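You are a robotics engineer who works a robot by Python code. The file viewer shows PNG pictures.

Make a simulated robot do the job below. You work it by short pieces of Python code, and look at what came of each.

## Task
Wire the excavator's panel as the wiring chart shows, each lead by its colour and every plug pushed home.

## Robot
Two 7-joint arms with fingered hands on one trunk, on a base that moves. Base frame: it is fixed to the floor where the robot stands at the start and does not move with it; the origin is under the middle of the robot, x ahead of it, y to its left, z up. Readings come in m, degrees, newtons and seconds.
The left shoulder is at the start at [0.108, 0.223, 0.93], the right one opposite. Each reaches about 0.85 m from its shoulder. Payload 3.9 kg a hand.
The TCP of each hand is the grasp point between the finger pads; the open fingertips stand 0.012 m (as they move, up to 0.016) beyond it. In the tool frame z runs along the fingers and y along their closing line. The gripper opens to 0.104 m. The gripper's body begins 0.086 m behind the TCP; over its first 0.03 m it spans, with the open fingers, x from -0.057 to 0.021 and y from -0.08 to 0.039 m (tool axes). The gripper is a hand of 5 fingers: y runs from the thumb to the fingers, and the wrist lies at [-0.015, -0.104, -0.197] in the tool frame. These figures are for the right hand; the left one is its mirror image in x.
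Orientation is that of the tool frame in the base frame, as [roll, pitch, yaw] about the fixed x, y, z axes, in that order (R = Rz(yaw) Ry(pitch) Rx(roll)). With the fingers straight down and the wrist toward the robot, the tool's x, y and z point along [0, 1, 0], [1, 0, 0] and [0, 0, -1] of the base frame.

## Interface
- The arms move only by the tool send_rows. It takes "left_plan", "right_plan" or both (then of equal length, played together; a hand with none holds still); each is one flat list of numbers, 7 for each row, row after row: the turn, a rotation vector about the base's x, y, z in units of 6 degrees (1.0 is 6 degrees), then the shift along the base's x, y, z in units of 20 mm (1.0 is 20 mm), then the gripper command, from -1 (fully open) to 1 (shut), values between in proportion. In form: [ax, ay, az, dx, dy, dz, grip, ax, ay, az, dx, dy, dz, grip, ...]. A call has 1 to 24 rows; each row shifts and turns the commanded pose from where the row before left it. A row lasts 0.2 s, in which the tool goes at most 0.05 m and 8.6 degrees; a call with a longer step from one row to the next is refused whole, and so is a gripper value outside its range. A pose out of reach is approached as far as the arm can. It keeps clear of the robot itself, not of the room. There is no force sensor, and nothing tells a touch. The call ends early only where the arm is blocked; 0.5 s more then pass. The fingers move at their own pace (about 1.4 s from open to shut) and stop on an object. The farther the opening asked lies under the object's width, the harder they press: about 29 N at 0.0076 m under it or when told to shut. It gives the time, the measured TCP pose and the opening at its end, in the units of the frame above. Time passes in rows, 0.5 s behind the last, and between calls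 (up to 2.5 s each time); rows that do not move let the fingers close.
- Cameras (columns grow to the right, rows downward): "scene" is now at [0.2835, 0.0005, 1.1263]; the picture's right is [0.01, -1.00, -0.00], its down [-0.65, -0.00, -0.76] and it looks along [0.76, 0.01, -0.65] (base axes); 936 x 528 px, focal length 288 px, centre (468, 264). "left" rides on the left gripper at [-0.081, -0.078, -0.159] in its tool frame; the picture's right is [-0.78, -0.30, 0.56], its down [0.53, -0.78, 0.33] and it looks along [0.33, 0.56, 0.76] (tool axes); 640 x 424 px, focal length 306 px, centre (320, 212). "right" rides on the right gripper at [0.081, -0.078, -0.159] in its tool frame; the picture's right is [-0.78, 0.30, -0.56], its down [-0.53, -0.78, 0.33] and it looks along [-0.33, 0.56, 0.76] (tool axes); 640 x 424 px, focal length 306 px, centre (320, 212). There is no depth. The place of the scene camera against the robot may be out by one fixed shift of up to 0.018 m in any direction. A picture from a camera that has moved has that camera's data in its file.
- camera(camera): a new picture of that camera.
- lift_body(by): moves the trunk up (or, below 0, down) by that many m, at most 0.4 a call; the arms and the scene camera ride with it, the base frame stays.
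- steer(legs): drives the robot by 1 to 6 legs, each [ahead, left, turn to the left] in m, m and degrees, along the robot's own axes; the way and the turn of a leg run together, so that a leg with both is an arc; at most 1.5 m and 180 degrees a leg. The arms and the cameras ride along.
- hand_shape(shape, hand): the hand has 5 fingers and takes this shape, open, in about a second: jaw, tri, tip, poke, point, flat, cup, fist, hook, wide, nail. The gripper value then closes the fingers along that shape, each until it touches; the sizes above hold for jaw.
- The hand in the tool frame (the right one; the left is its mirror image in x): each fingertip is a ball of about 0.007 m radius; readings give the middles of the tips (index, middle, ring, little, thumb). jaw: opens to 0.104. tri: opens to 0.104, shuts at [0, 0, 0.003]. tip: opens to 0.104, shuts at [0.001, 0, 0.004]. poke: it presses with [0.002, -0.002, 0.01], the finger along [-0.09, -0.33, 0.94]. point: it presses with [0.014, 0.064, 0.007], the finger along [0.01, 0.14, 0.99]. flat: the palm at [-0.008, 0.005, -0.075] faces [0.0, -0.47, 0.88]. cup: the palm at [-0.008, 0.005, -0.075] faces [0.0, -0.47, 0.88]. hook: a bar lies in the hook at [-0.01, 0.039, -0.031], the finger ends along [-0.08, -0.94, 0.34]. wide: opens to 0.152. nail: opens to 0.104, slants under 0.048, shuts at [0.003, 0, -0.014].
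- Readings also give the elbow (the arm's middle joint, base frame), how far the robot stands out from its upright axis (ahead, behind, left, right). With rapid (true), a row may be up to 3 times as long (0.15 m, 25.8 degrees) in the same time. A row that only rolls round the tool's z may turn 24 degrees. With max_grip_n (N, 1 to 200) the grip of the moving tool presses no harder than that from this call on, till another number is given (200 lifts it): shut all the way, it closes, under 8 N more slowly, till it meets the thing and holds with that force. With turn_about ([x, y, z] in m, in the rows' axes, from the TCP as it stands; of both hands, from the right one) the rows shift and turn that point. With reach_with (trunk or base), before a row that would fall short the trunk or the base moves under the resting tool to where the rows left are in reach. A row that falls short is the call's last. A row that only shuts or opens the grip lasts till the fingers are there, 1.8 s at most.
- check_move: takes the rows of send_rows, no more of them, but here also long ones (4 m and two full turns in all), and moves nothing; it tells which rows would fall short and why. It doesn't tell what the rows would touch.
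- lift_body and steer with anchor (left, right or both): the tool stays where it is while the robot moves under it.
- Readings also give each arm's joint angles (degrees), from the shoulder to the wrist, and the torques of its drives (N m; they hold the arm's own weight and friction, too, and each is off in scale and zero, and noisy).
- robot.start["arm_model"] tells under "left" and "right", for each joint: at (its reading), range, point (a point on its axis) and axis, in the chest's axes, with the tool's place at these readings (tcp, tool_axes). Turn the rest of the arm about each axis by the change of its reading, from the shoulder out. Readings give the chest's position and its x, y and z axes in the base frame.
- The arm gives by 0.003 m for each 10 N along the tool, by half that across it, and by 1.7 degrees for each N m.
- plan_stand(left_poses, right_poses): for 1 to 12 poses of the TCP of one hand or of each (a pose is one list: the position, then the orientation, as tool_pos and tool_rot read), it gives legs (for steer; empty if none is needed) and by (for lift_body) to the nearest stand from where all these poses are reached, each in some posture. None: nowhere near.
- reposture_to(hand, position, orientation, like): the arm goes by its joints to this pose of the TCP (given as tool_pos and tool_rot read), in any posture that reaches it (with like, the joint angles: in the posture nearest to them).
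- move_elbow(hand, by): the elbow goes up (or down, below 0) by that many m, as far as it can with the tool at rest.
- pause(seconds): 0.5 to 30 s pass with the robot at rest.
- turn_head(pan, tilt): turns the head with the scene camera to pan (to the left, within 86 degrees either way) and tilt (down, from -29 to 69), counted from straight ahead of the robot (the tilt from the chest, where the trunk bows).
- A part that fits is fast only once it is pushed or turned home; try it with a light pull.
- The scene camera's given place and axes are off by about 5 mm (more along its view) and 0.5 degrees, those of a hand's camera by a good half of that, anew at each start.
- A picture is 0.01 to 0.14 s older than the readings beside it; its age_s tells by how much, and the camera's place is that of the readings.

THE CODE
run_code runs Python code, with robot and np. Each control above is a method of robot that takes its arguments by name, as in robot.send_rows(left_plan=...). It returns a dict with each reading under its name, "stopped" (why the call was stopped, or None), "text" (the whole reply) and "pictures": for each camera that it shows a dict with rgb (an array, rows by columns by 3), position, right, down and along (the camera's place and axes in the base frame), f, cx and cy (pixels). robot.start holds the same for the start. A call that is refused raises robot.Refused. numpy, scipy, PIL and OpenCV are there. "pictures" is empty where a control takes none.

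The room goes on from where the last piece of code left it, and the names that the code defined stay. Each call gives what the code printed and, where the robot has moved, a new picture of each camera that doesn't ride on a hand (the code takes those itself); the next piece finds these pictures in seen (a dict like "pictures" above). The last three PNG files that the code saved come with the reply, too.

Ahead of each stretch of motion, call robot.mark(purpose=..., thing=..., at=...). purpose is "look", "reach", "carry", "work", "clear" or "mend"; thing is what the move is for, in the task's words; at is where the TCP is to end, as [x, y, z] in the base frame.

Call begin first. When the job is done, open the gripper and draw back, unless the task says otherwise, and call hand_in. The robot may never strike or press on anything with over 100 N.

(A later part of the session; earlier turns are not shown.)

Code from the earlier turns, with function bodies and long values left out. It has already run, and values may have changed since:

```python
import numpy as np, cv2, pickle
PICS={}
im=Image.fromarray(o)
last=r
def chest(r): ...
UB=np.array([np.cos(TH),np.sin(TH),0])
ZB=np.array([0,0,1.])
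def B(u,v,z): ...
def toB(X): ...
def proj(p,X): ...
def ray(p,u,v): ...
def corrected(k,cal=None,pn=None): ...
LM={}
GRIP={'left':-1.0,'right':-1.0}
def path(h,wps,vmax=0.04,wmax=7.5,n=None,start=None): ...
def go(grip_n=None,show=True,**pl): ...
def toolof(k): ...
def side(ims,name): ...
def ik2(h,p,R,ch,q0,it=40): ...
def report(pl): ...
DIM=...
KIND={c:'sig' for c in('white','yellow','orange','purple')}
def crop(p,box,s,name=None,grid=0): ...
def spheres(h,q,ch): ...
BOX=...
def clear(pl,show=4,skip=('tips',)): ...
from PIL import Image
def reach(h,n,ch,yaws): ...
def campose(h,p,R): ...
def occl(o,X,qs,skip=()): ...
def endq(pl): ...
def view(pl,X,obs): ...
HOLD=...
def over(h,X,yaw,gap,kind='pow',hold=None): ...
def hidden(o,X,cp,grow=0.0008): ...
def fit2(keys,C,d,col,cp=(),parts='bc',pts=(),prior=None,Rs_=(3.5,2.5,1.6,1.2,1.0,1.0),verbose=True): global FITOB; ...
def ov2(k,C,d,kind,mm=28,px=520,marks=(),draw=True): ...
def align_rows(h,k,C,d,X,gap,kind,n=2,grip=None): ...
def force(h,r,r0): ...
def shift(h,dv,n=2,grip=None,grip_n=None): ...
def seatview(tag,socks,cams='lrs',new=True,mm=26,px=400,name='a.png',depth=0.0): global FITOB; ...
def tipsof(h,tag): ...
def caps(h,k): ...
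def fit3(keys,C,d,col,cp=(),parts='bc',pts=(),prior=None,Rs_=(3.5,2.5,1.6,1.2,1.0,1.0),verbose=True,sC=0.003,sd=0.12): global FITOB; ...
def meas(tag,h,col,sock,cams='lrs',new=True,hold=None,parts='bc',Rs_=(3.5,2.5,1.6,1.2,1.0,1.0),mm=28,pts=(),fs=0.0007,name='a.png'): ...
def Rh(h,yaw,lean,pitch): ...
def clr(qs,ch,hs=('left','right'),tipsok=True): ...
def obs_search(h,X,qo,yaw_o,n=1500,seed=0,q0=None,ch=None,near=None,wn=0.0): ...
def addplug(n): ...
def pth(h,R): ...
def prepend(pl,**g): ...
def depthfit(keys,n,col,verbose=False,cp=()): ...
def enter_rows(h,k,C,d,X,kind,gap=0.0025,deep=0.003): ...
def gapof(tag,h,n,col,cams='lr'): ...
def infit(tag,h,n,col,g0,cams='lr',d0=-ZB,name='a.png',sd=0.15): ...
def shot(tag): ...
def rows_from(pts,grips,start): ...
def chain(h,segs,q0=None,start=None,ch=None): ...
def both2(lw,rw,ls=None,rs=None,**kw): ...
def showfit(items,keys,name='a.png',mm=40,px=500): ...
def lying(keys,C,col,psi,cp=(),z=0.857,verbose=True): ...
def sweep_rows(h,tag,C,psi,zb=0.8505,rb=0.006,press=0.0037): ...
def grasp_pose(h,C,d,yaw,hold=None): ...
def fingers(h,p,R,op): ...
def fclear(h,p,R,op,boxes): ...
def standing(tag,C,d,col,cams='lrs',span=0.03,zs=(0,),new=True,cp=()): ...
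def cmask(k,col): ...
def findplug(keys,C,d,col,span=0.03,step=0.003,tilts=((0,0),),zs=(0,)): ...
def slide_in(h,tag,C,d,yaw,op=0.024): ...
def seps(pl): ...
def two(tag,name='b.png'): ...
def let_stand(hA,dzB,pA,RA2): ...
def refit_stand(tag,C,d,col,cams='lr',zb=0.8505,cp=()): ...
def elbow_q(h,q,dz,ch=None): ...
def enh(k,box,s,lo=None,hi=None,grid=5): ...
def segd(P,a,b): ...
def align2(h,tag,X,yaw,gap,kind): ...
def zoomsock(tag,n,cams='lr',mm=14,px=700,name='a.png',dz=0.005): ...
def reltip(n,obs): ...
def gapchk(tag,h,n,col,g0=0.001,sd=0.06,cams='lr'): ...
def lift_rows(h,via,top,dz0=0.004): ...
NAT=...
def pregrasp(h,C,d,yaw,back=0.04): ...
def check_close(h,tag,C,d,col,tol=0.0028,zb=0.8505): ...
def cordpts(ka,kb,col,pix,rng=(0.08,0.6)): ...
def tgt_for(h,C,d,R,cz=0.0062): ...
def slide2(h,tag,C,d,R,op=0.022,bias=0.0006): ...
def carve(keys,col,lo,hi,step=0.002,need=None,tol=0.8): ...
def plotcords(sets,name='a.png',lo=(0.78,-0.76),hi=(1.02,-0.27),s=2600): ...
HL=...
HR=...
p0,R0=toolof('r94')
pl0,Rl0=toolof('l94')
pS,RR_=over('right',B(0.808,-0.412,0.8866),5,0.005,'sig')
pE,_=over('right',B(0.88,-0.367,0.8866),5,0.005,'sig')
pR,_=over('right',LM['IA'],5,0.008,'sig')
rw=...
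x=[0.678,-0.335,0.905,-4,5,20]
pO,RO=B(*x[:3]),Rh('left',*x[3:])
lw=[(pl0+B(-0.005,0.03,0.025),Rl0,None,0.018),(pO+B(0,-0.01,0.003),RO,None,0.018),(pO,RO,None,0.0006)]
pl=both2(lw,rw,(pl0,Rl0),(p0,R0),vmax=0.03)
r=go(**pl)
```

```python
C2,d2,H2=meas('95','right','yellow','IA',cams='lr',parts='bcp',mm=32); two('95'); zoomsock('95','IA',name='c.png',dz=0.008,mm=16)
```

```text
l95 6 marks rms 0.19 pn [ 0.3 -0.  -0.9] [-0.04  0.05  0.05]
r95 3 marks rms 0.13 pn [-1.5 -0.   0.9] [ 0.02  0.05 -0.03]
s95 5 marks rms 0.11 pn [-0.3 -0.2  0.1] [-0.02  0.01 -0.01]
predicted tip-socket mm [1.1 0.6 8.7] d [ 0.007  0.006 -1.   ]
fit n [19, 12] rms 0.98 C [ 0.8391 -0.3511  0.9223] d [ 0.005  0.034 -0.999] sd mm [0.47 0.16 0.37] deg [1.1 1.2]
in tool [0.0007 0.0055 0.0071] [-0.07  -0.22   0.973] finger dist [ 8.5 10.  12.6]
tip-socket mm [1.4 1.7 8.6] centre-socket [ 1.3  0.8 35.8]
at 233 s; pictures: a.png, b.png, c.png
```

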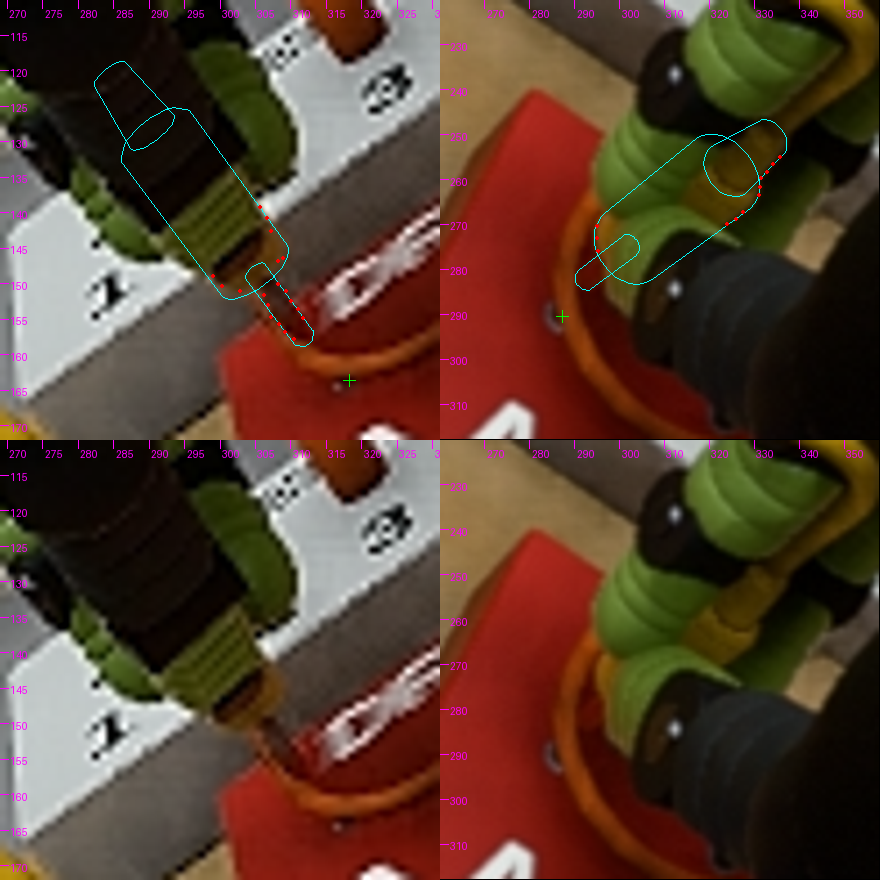

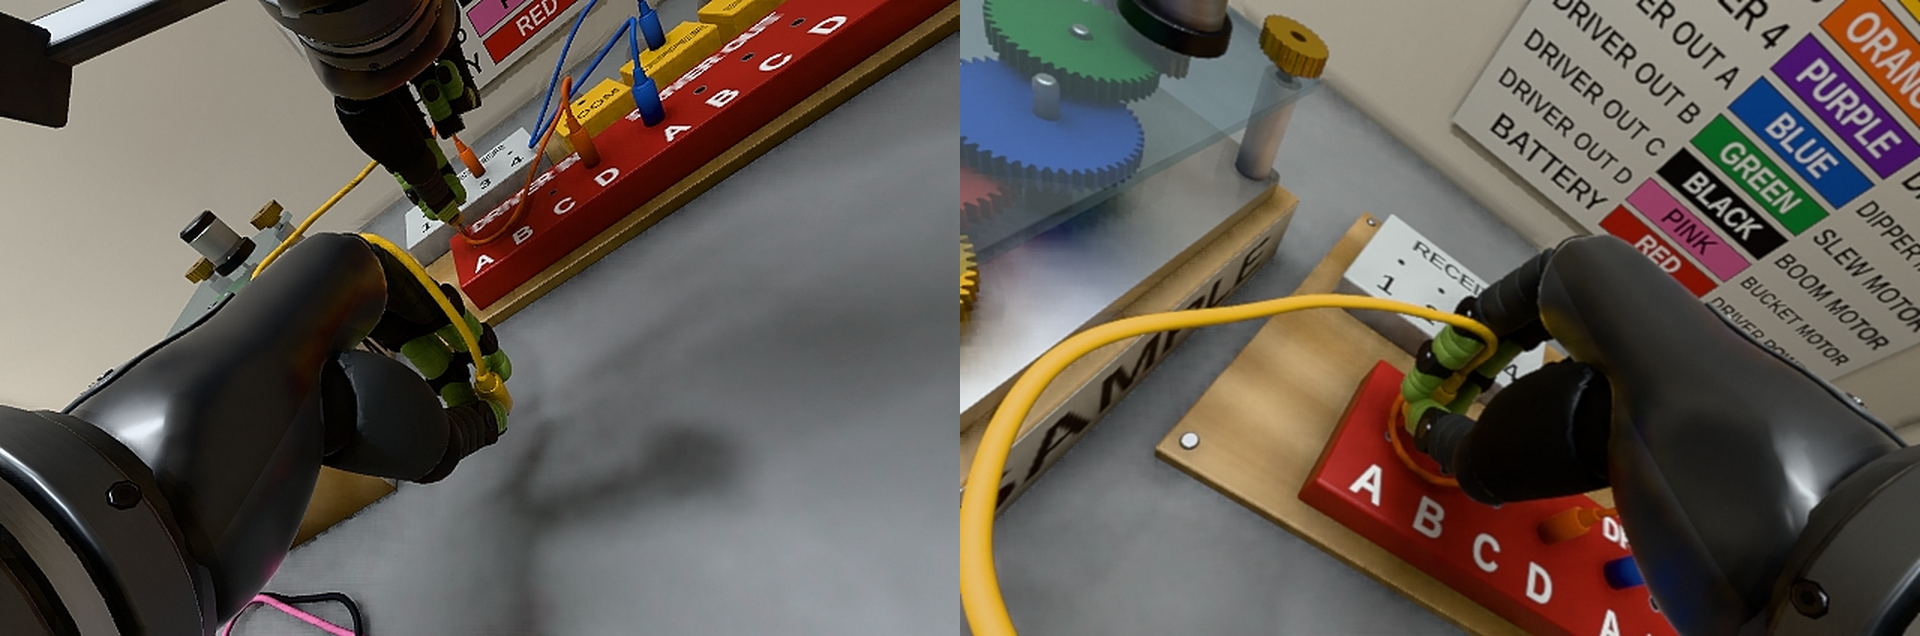

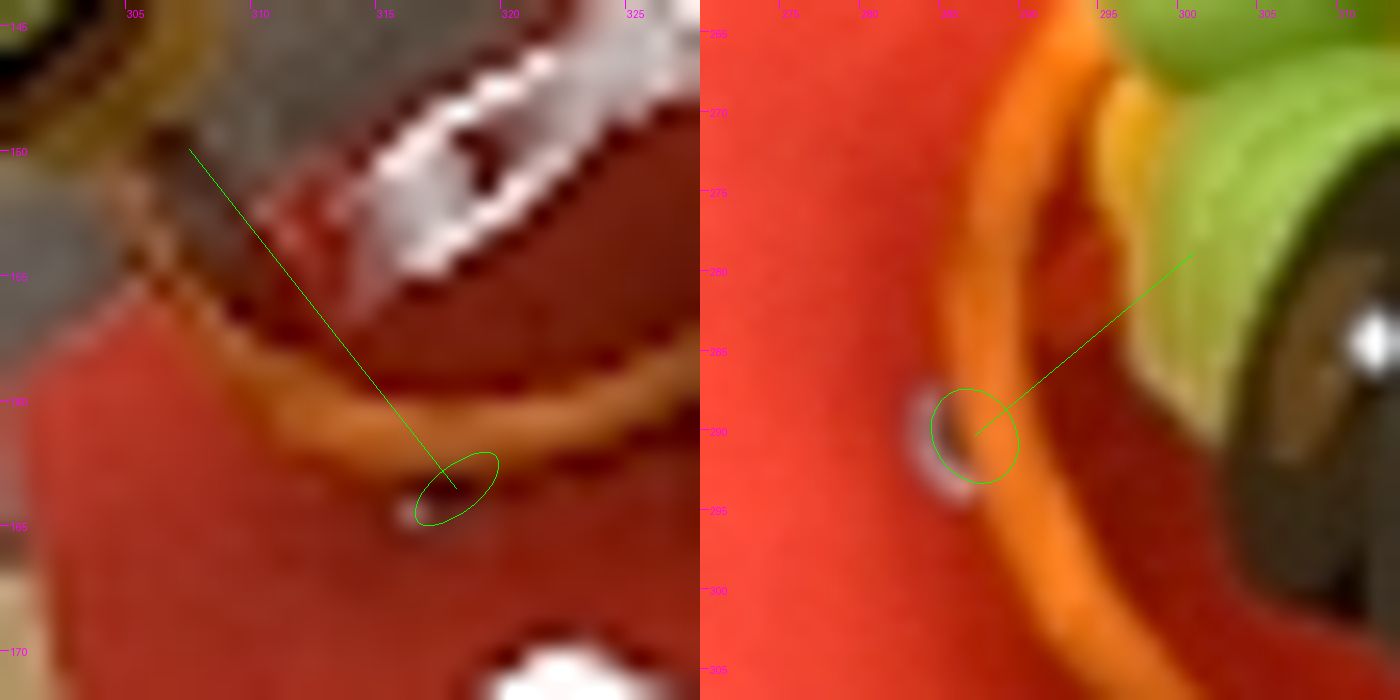

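```python
HOLD['right']=H2; p0,R0=toolof('r95'); tip0=C2+d2*0.0272
def tipto(u,v,dz): return p0+(B(u,v,0.8866+dz)-tip0)
W=[(0.846,-0.361,0.009,0.006),(0.847,-0.360,0.003,0.006),(0.847,-0.326,0.003,0.012),(0.862,-0.305,-0.008,0.012),(0.885,-0.292,-0.010,0.012),(0.899,-0.305,-0.010,0.010),(0.899,-0.312,0.03,0.016),(0.845,-0.348,0.032,0.02),(0.8378,-0.3519,0.008,0.014)]
rows=path('right',[(tipto(*w[:3]),R0,None,w[3]) for w in W],start=(p0,R0)); pl={'right':rows}; report(pl); clear(pl,6)
robot.mark(purpose='mend',thing='orange cord lying over DRIVER IN A',at=[float(x) for x in tipto(0.8378,-0.3519,0.008)])
r=go(**pl); print(np.array(r['right_fingertips'])[[0,1,4]].tolist())
```

```text
right 22 q [ 84.  36. -90. 102.  37. -58.  73.] elbow end [ 0.53 -0.66  1.11] minV -0.662 minZ 1.102 wrist [ 0.69 -0.4   1.09] err 0.0 margin 42.0
[(0.021, 'arms', 9, ('mcp', 'wrist')), (0.031, 'r:gear', 10, 'fing'), (0.032, 'r:pID', 3, 'little'), (0.037, 'r:pR3', 13, 'little'), (0.059, 'r:panel', 11, 'thenar'), (0.069, 'r:gearmotor', 10, 'fing')]
t 238.2 stopped None base [0.322, -0.1488, 12.6] chest [0.3092, -0.1526, 1.1597]
  right [0.8993, -0.0904, 0.9257] [166.7, -5.9, 113.8] open 0.0023 q [83.9, 35.6, -89.9, 102.1, 37.2, -58.1, 72.8] elbow [0.7006, -0.4713, 1.1165]
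[[0.0088, 0.0052, 0.0034], [-0.0096, 0.0066, 0.0043], [0.0026, -0.0059, 0.001]]
at 238 s; pictures: scene
```

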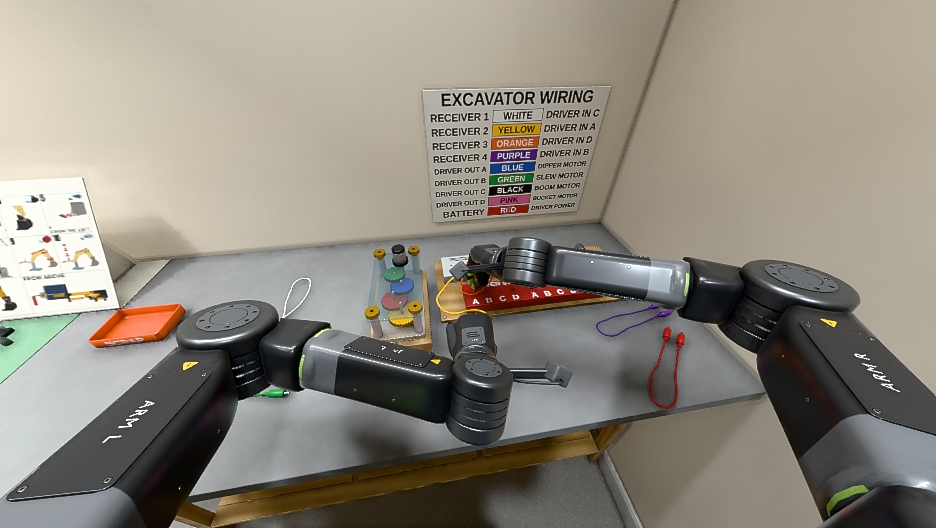

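```python
C2,d2,H2=meas('96','right','yellow','IA',cams='lr',parts='bcp',mm=32); two('96'); zoomsock('96','IA',name='c.png',dz=0.008,mm=16)
```

```text
l96 6 marks rms 0.08 pn [-0.4  0.1 -0.6] [-0.04  0.05  0.04]
r96 3 marks rms 0.09 pn [-1.3  0.   0.2] [-0.01  0.05 -0.  ]
s96 6 marks rms 0.12 pn [-0.2 -0.2  0. ] [-0.01  0.    0.01]
predicted tip-socket mm [-0.6 -0.3  7.4] d [ 0.004  0.034 -0.999]
fit n [14, 10] rms 1.44 C [ 0.8337 -0.3521  0.9257] d [ 0.052 -0.036 -0.998] sd mm [0.53 0.15 0.37] deg [1.  1.2]
in tool [0.0026 0.0034 0.0022] [-0.145 -0.18   0.973] finger dist [ 6.6 12.4  9.4]
tip-socket mm [-2.6 -1.1 12. ] centre-socket [-4.  -0.1 39.1]
at 238 s; pictures: a.png, b.png, c.png
```

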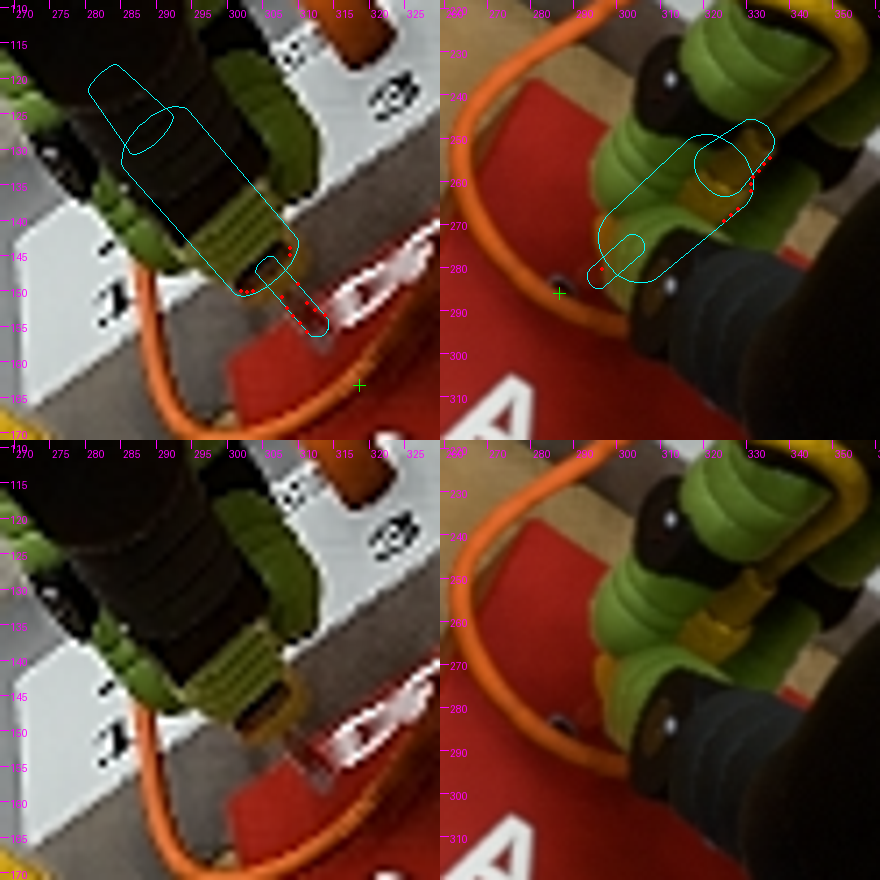

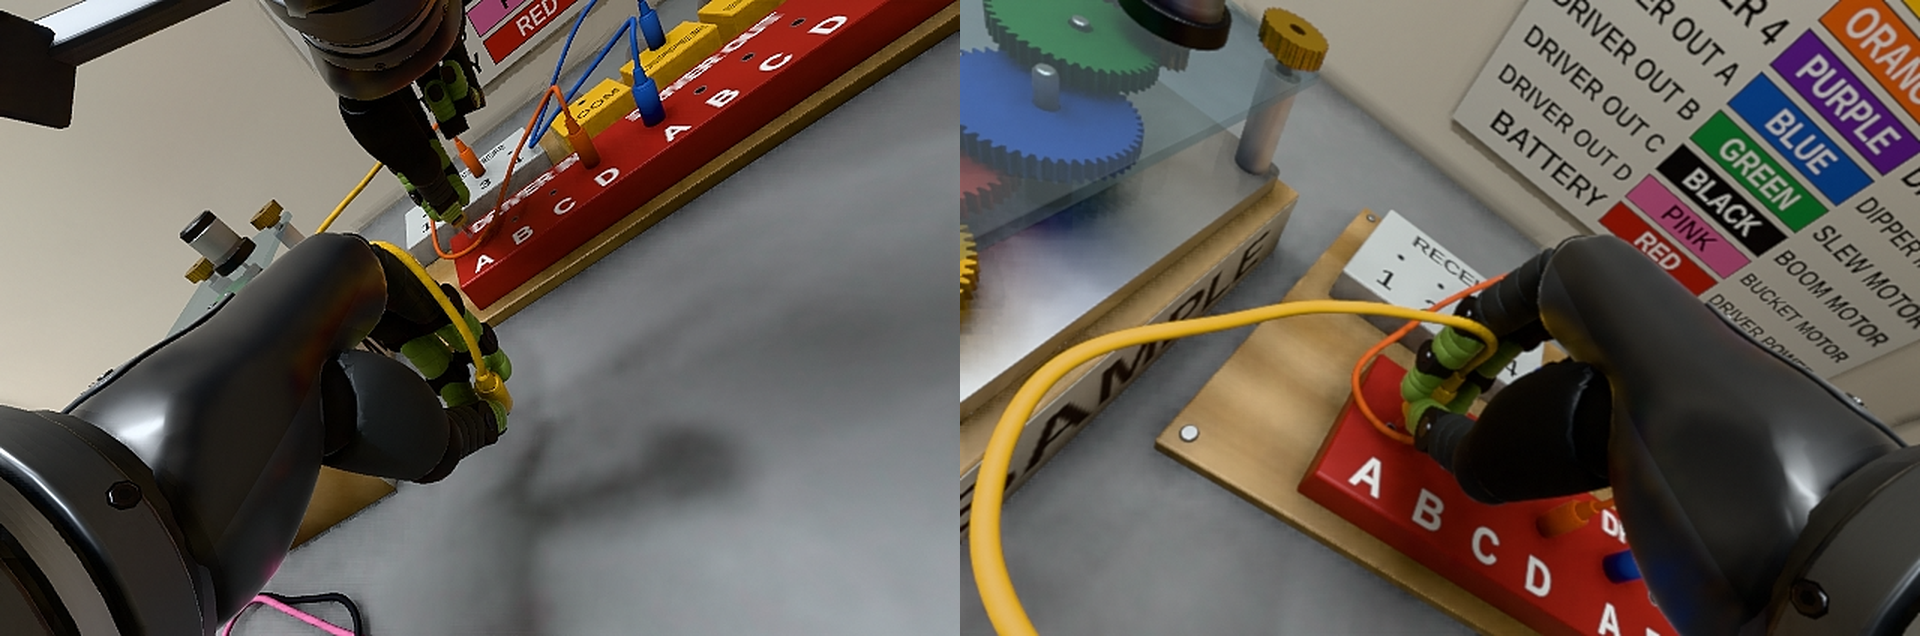

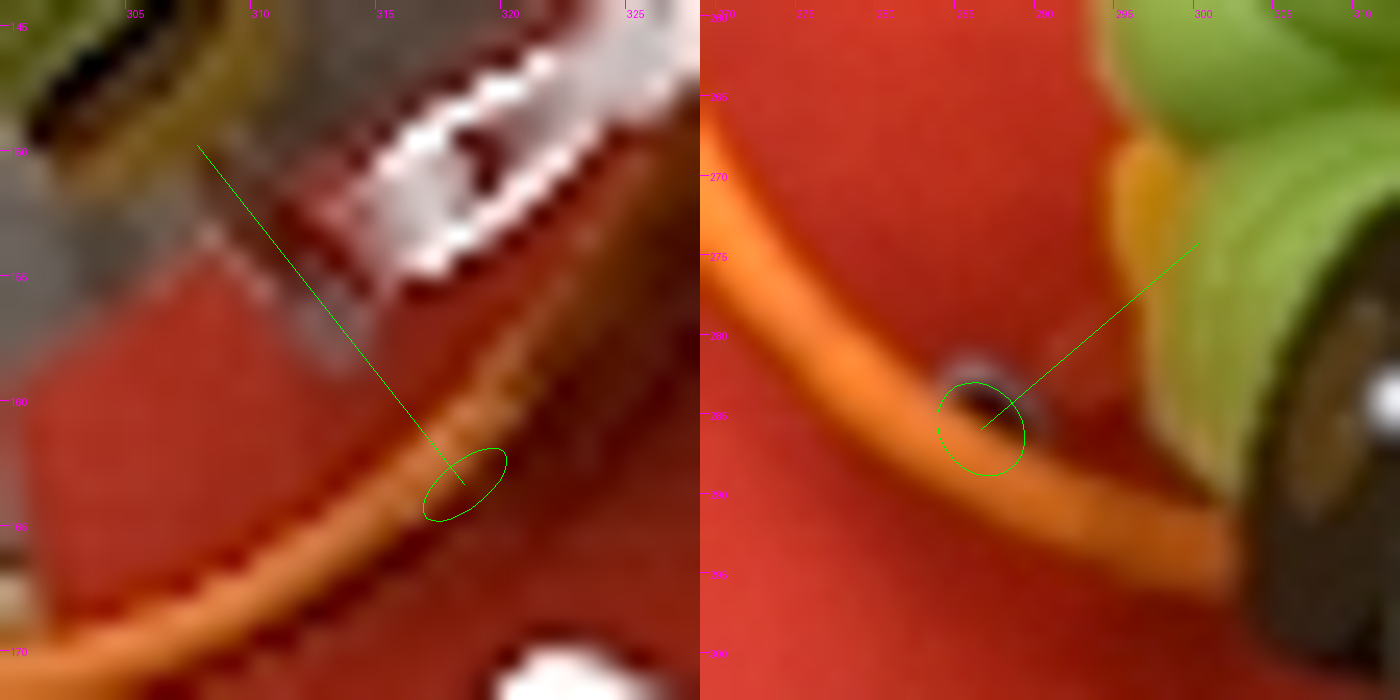

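```python
def polytri(ka,pa,kb,pb,n=40):
    """points pa (picture a) on a cord whose course in picture b is the polyline pb"""
    ca,cb=corrected(ka),corrected(kb); pb=np.array(pb,float); out=[]
    for u,v in pa:
        o,dd=ray(ca,u,v); s=np.arange(0.1,0.7,0.0003); P=o+np.outer(s,dd); P=P[P[:,2]>0.85]; uv=proj(cb,P)
        D=np.min([segd(uv,pb[i],pb[i+1]) for i in range(len(pb)-1)],0); m=[i for i in range(1,len(D)-1) if D[i]<=D[i-1] and D[i]<D[i+1] and D[i]<2]
        print((u,v),[(toB(P[i])-[0,0,0.8866]).round(4).tolist() for i in m])
side([crop(PICS['l96'],(275,50,395,180),6,None,10),crop(PICS['r96'],(255,180,375,310),6,None,10)],'a.png')
polytri('r96',[(297,220),(275,233),(265,250),(268,268),(280,282),(290,289),(302,293)],'l96',[(289.5,130),(289.5,145),(291,160),(294,168),(301,171),(310,168),(318,162),(325,154),(330,147),(338,130),(346,108)])
```

```text
(297, 220) [[0.8772, -0.3332, 0.0216]]
(275, 233) [[0.8651, -0.325, 0.0094], [0.8973, -0.3303, -0.0279]]
(265, 250) [[0.849, -0.3249, 0.0068]]
(268, 268) [[0.8294, -0.3306, 0.0185], [0.8404, -0.3335, 0.0027]]
(280, 282) [[0.8147, -0.3377, 0.0343], [0.8361, -0.3456, 0.0023]]
(290, 289) [[0.8088, -0.3425, 0.0424], [0.8346, -0.354, 0.0036]]
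(302, 293) [[0.8055, -0.3472, 0.05], [0.836, -0.3628, 0.0052]]
at 238 s; pictures: a.png
```

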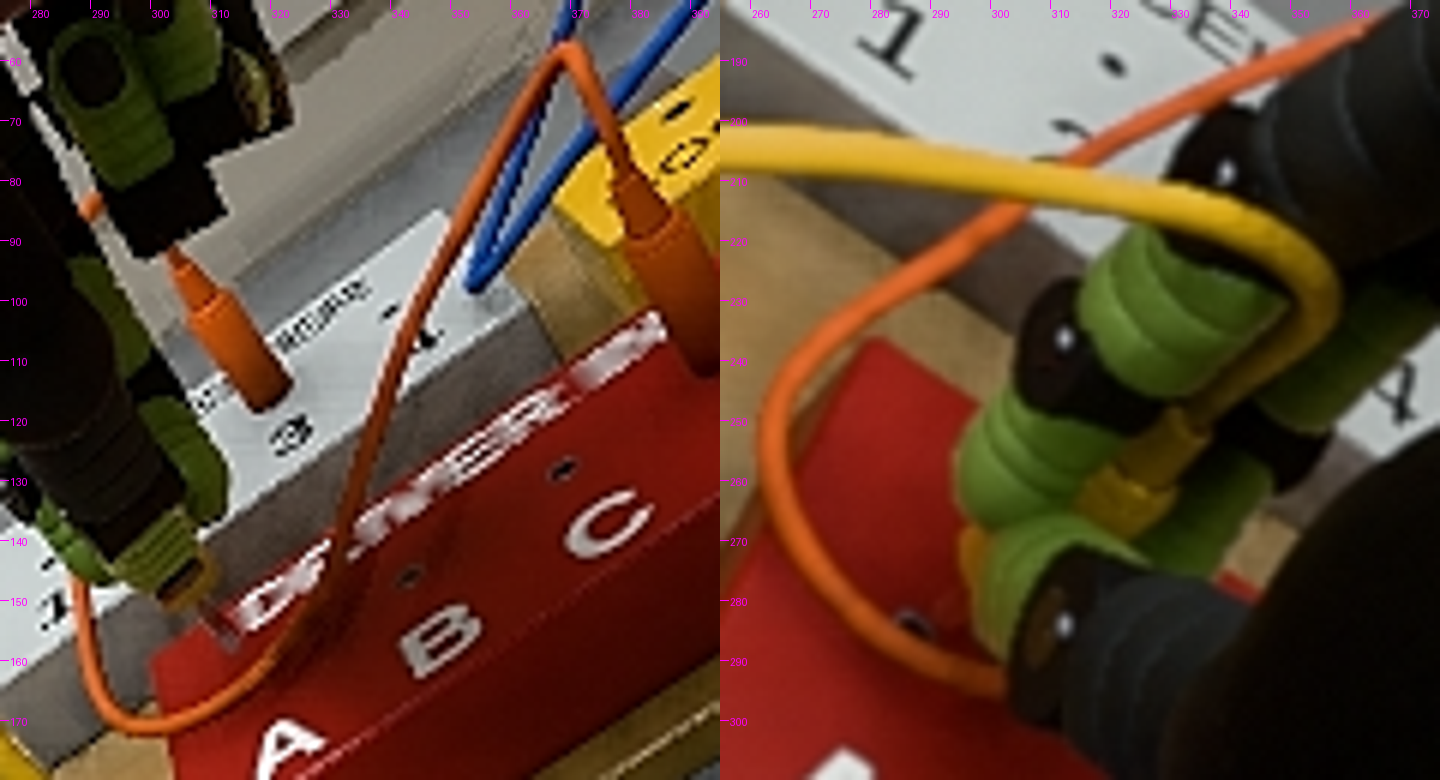

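```python
_,_,HR=meas('96','right','yellow','IA',cams='lr',parts='bcp',mm=32,new=False,hold=(np.array([0.0005,0.0052,0.007]),np.array([-0.08,-0.22,0.972])),Rs_=(1.2,1.0,1.0),pts=[('r96',0.0254,293.8,282),('r96',-0.0228,334,251),('l96',0.0254,312.6,156.7)],fs=0.002)
HOLD['right']=HR
for du in (0,0.02,0.035):
    ch=(chest(last)[0]+UB*du,chest(last)[1]); o=[]
    for yaw in (-45,-30,-15,0,15):
        p,R=over('right',LM['R2'],yaw,0.006,'sig'); q,e,_=ik2('right',p,R,ch,last['right_joint angles']); o.append((yaw,int(q[3]),round(e*1000,1)))
    print(du,o)
```

```text
predicted tip-socket mm [-0.9 -0.8  7.5] d [ 0.005  0.025 -0.999]
fit n [15, 11] rms 1.1 C [ 0.8364 -0.3531  0.9221] d [ 0.011  0.026 -1.   ] sd mm [0.27 0.08 0.26] deg [0.4 0.3]
in tool [0.0009 0.0051 0.0061] [-0.079 -0.215  0.973] finger dist [ 7.7 10.7 11.9]
tip-socket mm [-1.1 -0.5  8.3] centre-socket [-1.4 -1.2 35.5]
0 [(-45, 47, np.float64(0.1)), (-30, 60, np.float64(0.0)), (-15, 66, np.float64(0.0)), (0, 68, np.float64(0.0)), (15, 65, np.float64(0.0))]
0.02 [(-45, 56, np.float64(0.0)), (-30, 67, np.float64(0.0)), (-15, 73, np.float64(0.0)), (0, 75, np.float64(0.0)), (15, 72, np.float64(0.0))]
0.035 [(-45, 62, np.float64(0.0)), (-30, 72, np.float64(0.2)), (-15, 78, np.float64(0.0)), (0, 79, np.float64(0.1)), (15, 77, np.float64(0.0))]
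at 238 s; pictures: a.png
```

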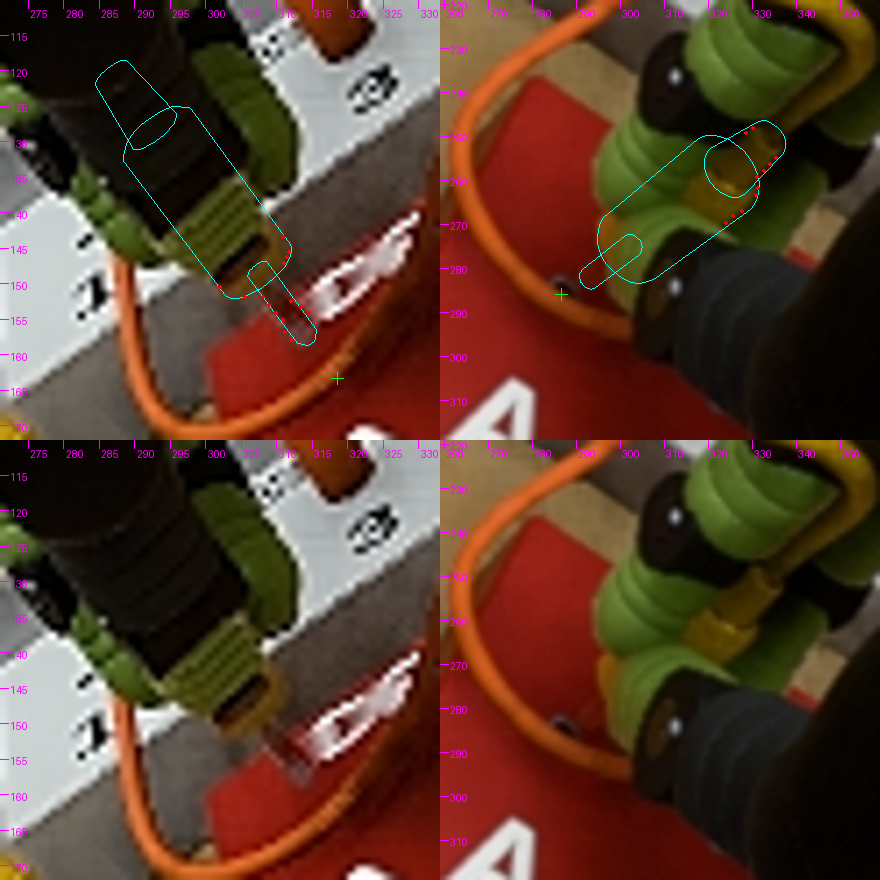

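```python
import inspect
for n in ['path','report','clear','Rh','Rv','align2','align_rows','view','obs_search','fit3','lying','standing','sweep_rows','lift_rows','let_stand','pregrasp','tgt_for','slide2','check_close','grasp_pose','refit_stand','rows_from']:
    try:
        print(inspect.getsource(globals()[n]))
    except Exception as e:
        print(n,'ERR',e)
print(DIM,KIND,NAT,HOLD,GRIP)
two('96')
```

```text
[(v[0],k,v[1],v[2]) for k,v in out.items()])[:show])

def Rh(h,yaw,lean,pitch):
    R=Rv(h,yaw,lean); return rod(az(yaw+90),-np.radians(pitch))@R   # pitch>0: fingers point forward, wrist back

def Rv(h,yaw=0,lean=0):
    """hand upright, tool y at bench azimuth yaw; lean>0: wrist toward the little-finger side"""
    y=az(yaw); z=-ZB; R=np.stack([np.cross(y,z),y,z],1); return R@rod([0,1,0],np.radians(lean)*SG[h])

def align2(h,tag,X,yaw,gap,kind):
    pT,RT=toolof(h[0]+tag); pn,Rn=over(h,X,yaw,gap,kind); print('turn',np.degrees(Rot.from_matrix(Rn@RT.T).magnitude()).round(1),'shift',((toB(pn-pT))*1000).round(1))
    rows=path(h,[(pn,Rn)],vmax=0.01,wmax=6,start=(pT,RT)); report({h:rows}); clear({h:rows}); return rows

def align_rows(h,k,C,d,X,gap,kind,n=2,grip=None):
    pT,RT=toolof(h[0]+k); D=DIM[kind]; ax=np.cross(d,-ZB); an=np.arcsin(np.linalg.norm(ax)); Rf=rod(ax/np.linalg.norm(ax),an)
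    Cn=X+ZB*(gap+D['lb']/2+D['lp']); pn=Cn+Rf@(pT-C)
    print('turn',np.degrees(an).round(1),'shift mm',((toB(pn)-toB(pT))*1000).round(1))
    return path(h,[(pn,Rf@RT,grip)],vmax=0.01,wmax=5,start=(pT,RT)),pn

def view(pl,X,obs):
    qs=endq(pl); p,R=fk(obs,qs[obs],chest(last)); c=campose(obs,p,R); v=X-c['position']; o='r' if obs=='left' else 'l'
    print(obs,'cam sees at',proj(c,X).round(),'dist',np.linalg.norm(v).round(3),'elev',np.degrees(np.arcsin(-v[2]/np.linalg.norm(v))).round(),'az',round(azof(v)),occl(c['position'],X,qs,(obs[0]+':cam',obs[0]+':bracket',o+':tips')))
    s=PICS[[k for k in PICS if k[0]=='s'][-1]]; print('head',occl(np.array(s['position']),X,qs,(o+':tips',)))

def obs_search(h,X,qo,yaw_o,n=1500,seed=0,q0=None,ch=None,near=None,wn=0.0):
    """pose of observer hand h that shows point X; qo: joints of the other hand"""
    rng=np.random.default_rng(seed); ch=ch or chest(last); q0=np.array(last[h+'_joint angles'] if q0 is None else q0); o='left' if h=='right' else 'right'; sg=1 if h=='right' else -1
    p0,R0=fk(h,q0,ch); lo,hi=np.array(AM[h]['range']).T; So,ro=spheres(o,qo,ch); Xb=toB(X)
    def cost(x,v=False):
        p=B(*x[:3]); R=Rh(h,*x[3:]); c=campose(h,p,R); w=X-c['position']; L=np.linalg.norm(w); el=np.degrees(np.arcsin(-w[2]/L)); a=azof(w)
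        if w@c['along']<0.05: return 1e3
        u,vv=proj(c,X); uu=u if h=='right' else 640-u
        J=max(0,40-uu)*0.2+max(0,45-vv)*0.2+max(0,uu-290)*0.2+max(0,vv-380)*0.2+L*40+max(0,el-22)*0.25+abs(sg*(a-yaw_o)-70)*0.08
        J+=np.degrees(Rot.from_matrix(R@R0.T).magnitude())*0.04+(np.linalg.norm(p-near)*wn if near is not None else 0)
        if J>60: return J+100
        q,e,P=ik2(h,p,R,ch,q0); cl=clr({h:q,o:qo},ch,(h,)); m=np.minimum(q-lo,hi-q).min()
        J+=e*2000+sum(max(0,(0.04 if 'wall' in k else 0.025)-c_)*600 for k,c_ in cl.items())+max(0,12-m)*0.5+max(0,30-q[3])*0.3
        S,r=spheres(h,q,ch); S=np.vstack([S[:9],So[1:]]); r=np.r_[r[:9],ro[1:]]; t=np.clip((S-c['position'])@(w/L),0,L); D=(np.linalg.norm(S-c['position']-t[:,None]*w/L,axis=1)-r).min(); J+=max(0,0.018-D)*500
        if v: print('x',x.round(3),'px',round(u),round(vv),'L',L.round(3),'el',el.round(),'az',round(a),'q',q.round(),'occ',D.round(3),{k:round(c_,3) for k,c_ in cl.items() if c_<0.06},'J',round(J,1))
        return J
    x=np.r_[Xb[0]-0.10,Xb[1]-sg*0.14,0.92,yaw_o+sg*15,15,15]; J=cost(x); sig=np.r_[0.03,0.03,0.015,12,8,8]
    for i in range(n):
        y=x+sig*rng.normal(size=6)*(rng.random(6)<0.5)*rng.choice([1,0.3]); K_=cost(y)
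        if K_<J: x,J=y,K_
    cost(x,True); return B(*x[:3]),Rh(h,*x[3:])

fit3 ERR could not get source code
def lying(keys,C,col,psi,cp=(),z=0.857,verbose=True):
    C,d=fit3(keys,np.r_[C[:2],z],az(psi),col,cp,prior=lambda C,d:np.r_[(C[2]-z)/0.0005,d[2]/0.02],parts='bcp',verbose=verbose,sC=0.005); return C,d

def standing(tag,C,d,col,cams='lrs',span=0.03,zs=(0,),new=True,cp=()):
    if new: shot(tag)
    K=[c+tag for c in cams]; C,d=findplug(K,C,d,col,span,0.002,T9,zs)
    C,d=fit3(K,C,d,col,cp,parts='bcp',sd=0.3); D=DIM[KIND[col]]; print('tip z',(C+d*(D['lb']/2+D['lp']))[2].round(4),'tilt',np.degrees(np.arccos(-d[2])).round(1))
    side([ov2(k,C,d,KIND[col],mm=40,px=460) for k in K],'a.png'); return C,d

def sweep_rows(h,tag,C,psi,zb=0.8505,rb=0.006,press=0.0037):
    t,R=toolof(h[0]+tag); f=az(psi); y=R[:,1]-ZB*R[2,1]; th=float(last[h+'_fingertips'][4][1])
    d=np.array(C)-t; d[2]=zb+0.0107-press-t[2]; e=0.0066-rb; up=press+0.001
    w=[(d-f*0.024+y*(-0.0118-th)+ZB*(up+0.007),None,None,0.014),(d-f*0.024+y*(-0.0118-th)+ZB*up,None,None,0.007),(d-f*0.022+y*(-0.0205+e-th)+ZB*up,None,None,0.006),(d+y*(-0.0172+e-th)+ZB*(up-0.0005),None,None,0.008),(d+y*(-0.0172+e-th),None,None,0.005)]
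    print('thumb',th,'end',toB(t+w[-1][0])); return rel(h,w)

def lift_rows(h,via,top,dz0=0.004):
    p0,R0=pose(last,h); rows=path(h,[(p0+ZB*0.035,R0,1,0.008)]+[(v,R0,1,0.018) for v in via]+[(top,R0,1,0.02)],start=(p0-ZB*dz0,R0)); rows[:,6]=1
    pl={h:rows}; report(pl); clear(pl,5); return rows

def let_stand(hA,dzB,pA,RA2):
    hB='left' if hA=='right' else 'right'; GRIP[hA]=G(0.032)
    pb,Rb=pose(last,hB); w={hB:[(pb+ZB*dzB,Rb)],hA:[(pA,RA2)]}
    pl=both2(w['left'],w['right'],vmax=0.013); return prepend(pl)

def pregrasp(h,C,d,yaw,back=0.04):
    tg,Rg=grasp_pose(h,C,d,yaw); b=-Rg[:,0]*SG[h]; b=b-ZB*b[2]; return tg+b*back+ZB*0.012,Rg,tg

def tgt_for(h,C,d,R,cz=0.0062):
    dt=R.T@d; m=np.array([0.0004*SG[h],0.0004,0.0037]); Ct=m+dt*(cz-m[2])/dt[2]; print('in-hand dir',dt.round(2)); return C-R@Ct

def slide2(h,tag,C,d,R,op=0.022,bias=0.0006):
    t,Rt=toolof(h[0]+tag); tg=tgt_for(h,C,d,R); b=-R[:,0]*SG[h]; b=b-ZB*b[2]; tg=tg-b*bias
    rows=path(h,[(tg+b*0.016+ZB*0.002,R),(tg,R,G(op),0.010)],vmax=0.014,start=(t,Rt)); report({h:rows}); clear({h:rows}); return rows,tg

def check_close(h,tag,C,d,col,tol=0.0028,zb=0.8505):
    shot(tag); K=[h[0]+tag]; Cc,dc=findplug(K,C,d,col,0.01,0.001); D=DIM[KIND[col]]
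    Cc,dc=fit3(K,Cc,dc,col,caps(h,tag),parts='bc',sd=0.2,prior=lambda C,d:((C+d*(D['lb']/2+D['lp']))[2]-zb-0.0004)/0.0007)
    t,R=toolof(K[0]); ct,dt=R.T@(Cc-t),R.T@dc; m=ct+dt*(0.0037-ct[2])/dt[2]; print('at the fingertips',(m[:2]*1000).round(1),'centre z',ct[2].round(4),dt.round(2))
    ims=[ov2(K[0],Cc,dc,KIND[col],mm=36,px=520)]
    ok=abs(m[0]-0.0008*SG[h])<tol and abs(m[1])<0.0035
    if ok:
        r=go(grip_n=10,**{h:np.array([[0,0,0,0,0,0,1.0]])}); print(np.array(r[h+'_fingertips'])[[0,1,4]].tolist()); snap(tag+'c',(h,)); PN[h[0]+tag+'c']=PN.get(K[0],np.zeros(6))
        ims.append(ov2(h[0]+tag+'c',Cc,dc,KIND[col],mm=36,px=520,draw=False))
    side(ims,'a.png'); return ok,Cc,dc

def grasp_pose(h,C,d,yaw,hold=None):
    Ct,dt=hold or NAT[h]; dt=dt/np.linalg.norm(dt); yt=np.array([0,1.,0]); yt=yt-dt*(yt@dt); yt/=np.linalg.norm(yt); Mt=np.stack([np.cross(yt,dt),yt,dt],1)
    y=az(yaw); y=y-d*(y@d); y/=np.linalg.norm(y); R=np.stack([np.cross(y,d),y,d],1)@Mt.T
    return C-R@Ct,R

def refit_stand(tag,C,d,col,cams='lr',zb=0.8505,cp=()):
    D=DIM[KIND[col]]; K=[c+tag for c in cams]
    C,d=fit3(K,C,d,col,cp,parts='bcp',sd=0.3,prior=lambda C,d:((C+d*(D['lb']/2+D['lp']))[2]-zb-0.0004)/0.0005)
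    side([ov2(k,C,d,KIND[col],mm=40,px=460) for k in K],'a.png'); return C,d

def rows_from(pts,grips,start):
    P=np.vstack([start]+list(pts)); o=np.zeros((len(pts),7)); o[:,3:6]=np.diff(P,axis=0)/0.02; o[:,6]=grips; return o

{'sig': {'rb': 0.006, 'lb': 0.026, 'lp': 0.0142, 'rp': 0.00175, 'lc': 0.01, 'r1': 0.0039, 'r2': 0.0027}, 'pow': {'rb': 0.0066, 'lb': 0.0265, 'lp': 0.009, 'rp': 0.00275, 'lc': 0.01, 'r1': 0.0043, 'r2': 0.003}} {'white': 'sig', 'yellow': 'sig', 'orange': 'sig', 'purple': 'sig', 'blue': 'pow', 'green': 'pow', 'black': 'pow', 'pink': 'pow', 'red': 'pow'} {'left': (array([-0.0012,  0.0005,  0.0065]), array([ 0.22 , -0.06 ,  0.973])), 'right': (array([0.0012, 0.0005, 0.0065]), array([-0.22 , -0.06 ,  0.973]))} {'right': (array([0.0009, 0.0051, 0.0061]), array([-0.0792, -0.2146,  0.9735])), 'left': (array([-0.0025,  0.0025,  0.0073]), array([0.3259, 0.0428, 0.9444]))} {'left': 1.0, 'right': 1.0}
at 238 s; pictures: b.png
```

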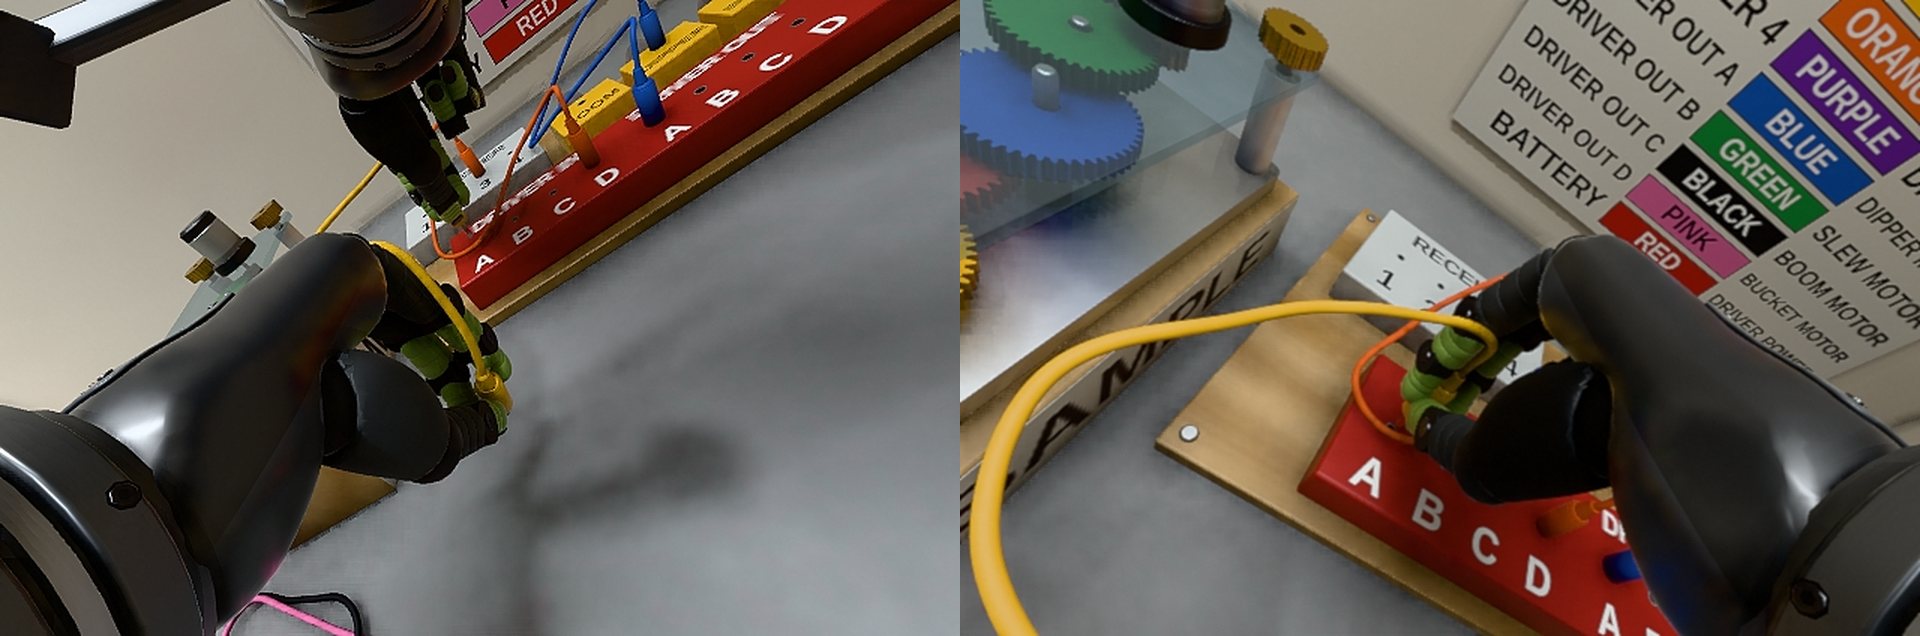

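```python
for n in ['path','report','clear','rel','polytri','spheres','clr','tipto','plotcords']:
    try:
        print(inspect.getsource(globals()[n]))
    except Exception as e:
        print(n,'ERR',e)
print({k:(v[0].round(3).tolist(),v[1].round(3).tolist()) for k,v in BOX.items()})
im=Image.fromarray(PICS['s96']['rgb']).resize((1872,1056),Image.LANCZOS); im.save('a.png')
```

```text
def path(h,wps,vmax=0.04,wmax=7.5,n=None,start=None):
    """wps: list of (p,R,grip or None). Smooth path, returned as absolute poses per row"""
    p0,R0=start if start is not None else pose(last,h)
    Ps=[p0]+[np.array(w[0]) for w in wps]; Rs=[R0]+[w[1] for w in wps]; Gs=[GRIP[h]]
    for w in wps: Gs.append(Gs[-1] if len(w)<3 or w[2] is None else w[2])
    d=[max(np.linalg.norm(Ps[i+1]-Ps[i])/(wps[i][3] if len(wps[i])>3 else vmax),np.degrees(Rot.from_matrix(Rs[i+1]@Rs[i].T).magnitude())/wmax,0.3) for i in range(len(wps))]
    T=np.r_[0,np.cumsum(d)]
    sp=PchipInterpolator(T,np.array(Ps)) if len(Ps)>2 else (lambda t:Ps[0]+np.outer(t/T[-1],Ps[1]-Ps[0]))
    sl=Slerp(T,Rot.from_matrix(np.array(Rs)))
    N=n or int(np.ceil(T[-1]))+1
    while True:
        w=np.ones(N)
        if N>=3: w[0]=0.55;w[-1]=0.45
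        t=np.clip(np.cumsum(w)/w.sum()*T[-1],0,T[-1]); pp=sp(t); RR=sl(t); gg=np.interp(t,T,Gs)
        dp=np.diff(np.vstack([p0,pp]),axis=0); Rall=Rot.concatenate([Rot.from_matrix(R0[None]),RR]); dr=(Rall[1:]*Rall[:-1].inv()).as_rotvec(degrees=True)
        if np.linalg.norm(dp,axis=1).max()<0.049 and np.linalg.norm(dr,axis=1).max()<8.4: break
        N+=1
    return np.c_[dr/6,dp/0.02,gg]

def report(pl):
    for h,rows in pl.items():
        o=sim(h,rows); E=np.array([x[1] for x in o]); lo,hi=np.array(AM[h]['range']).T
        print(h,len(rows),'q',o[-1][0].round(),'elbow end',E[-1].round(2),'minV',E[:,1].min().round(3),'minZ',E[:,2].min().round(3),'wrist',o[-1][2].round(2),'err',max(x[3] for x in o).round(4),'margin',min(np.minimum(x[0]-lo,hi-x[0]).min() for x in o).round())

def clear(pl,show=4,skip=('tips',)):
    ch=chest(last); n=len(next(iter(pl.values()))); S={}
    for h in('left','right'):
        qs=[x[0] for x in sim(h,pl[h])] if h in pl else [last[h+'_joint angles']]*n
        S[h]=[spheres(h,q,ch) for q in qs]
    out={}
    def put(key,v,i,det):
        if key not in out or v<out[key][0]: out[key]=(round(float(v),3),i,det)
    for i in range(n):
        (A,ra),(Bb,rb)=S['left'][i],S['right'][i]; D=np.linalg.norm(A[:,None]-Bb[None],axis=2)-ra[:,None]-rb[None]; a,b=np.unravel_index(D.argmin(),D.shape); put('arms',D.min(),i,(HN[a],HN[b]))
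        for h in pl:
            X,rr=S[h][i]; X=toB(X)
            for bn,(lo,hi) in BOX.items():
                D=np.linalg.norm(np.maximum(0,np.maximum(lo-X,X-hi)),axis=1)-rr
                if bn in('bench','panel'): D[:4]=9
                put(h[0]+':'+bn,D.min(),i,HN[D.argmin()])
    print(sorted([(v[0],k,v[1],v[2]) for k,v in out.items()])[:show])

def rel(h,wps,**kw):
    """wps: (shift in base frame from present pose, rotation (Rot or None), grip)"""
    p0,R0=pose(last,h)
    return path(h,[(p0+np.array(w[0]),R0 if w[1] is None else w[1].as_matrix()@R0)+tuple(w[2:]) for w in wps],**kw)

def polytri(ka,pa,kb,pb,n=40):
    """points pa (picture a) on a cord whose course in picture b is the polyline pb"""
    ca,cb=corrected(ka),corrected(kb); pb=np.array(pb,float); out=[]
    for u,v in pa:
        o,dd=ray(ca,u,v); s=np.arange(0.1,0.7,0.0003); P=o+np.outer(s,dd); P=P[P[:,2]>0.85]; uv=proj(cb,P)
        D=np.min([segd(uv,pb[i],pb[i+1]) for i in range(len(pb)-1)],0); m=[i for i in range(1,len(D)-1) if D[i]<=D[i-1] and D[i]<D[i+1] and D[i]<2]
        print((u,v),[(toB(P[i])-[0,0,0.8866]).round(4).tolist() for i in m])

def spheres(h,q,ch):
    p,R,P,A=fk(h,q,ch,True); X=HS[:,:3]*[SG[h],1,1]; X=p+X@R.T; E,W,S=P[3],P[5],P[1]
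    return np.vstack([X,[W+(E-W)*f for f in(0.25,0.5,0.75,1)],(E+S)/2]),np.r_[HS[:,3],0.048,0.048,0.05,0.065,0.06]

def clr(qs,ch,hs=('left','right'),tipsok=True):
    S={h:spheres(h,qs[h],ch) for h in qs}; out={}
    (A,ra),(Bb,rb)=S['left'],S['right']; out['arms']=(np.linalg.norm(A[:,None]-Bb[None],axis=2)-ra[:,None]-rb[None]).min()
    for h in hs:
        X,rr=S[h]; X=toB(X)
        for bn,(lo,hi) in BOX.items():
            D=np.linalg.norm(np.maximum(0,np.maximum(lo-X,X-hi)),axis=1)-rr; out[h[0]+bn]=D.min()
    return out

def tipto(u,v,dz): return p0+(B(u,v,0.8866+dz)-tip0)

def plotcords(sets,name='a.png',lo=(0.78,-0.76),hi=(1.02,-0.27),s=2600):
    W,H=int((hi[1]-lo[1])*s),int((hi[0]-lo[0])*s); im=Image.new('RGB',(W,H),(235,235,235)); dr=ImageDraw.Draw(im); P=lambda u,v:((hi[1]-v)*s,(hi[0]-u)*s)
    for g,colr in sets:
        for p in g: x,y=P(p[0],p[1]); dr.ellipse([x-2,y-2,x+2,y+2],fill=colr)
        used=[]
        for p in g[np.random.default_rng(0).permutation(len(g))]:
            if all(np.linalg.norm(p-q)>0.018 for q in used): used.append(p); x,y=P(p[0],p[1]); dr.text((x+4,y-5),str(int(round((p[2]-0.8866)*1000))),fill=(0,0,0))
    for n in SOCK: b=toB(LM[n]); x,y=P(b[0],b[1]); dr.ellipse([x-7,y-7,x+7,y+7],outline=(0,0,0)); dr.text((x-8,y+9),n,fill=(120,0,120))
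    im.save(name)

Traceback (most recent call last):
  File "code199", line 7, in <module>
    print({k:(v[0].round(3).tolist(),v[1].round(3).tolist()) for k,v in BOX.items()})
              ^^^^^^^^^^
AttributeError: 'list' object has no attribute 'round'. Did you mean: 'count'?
at 238 s; pictures: none, as the robot has not moved
```

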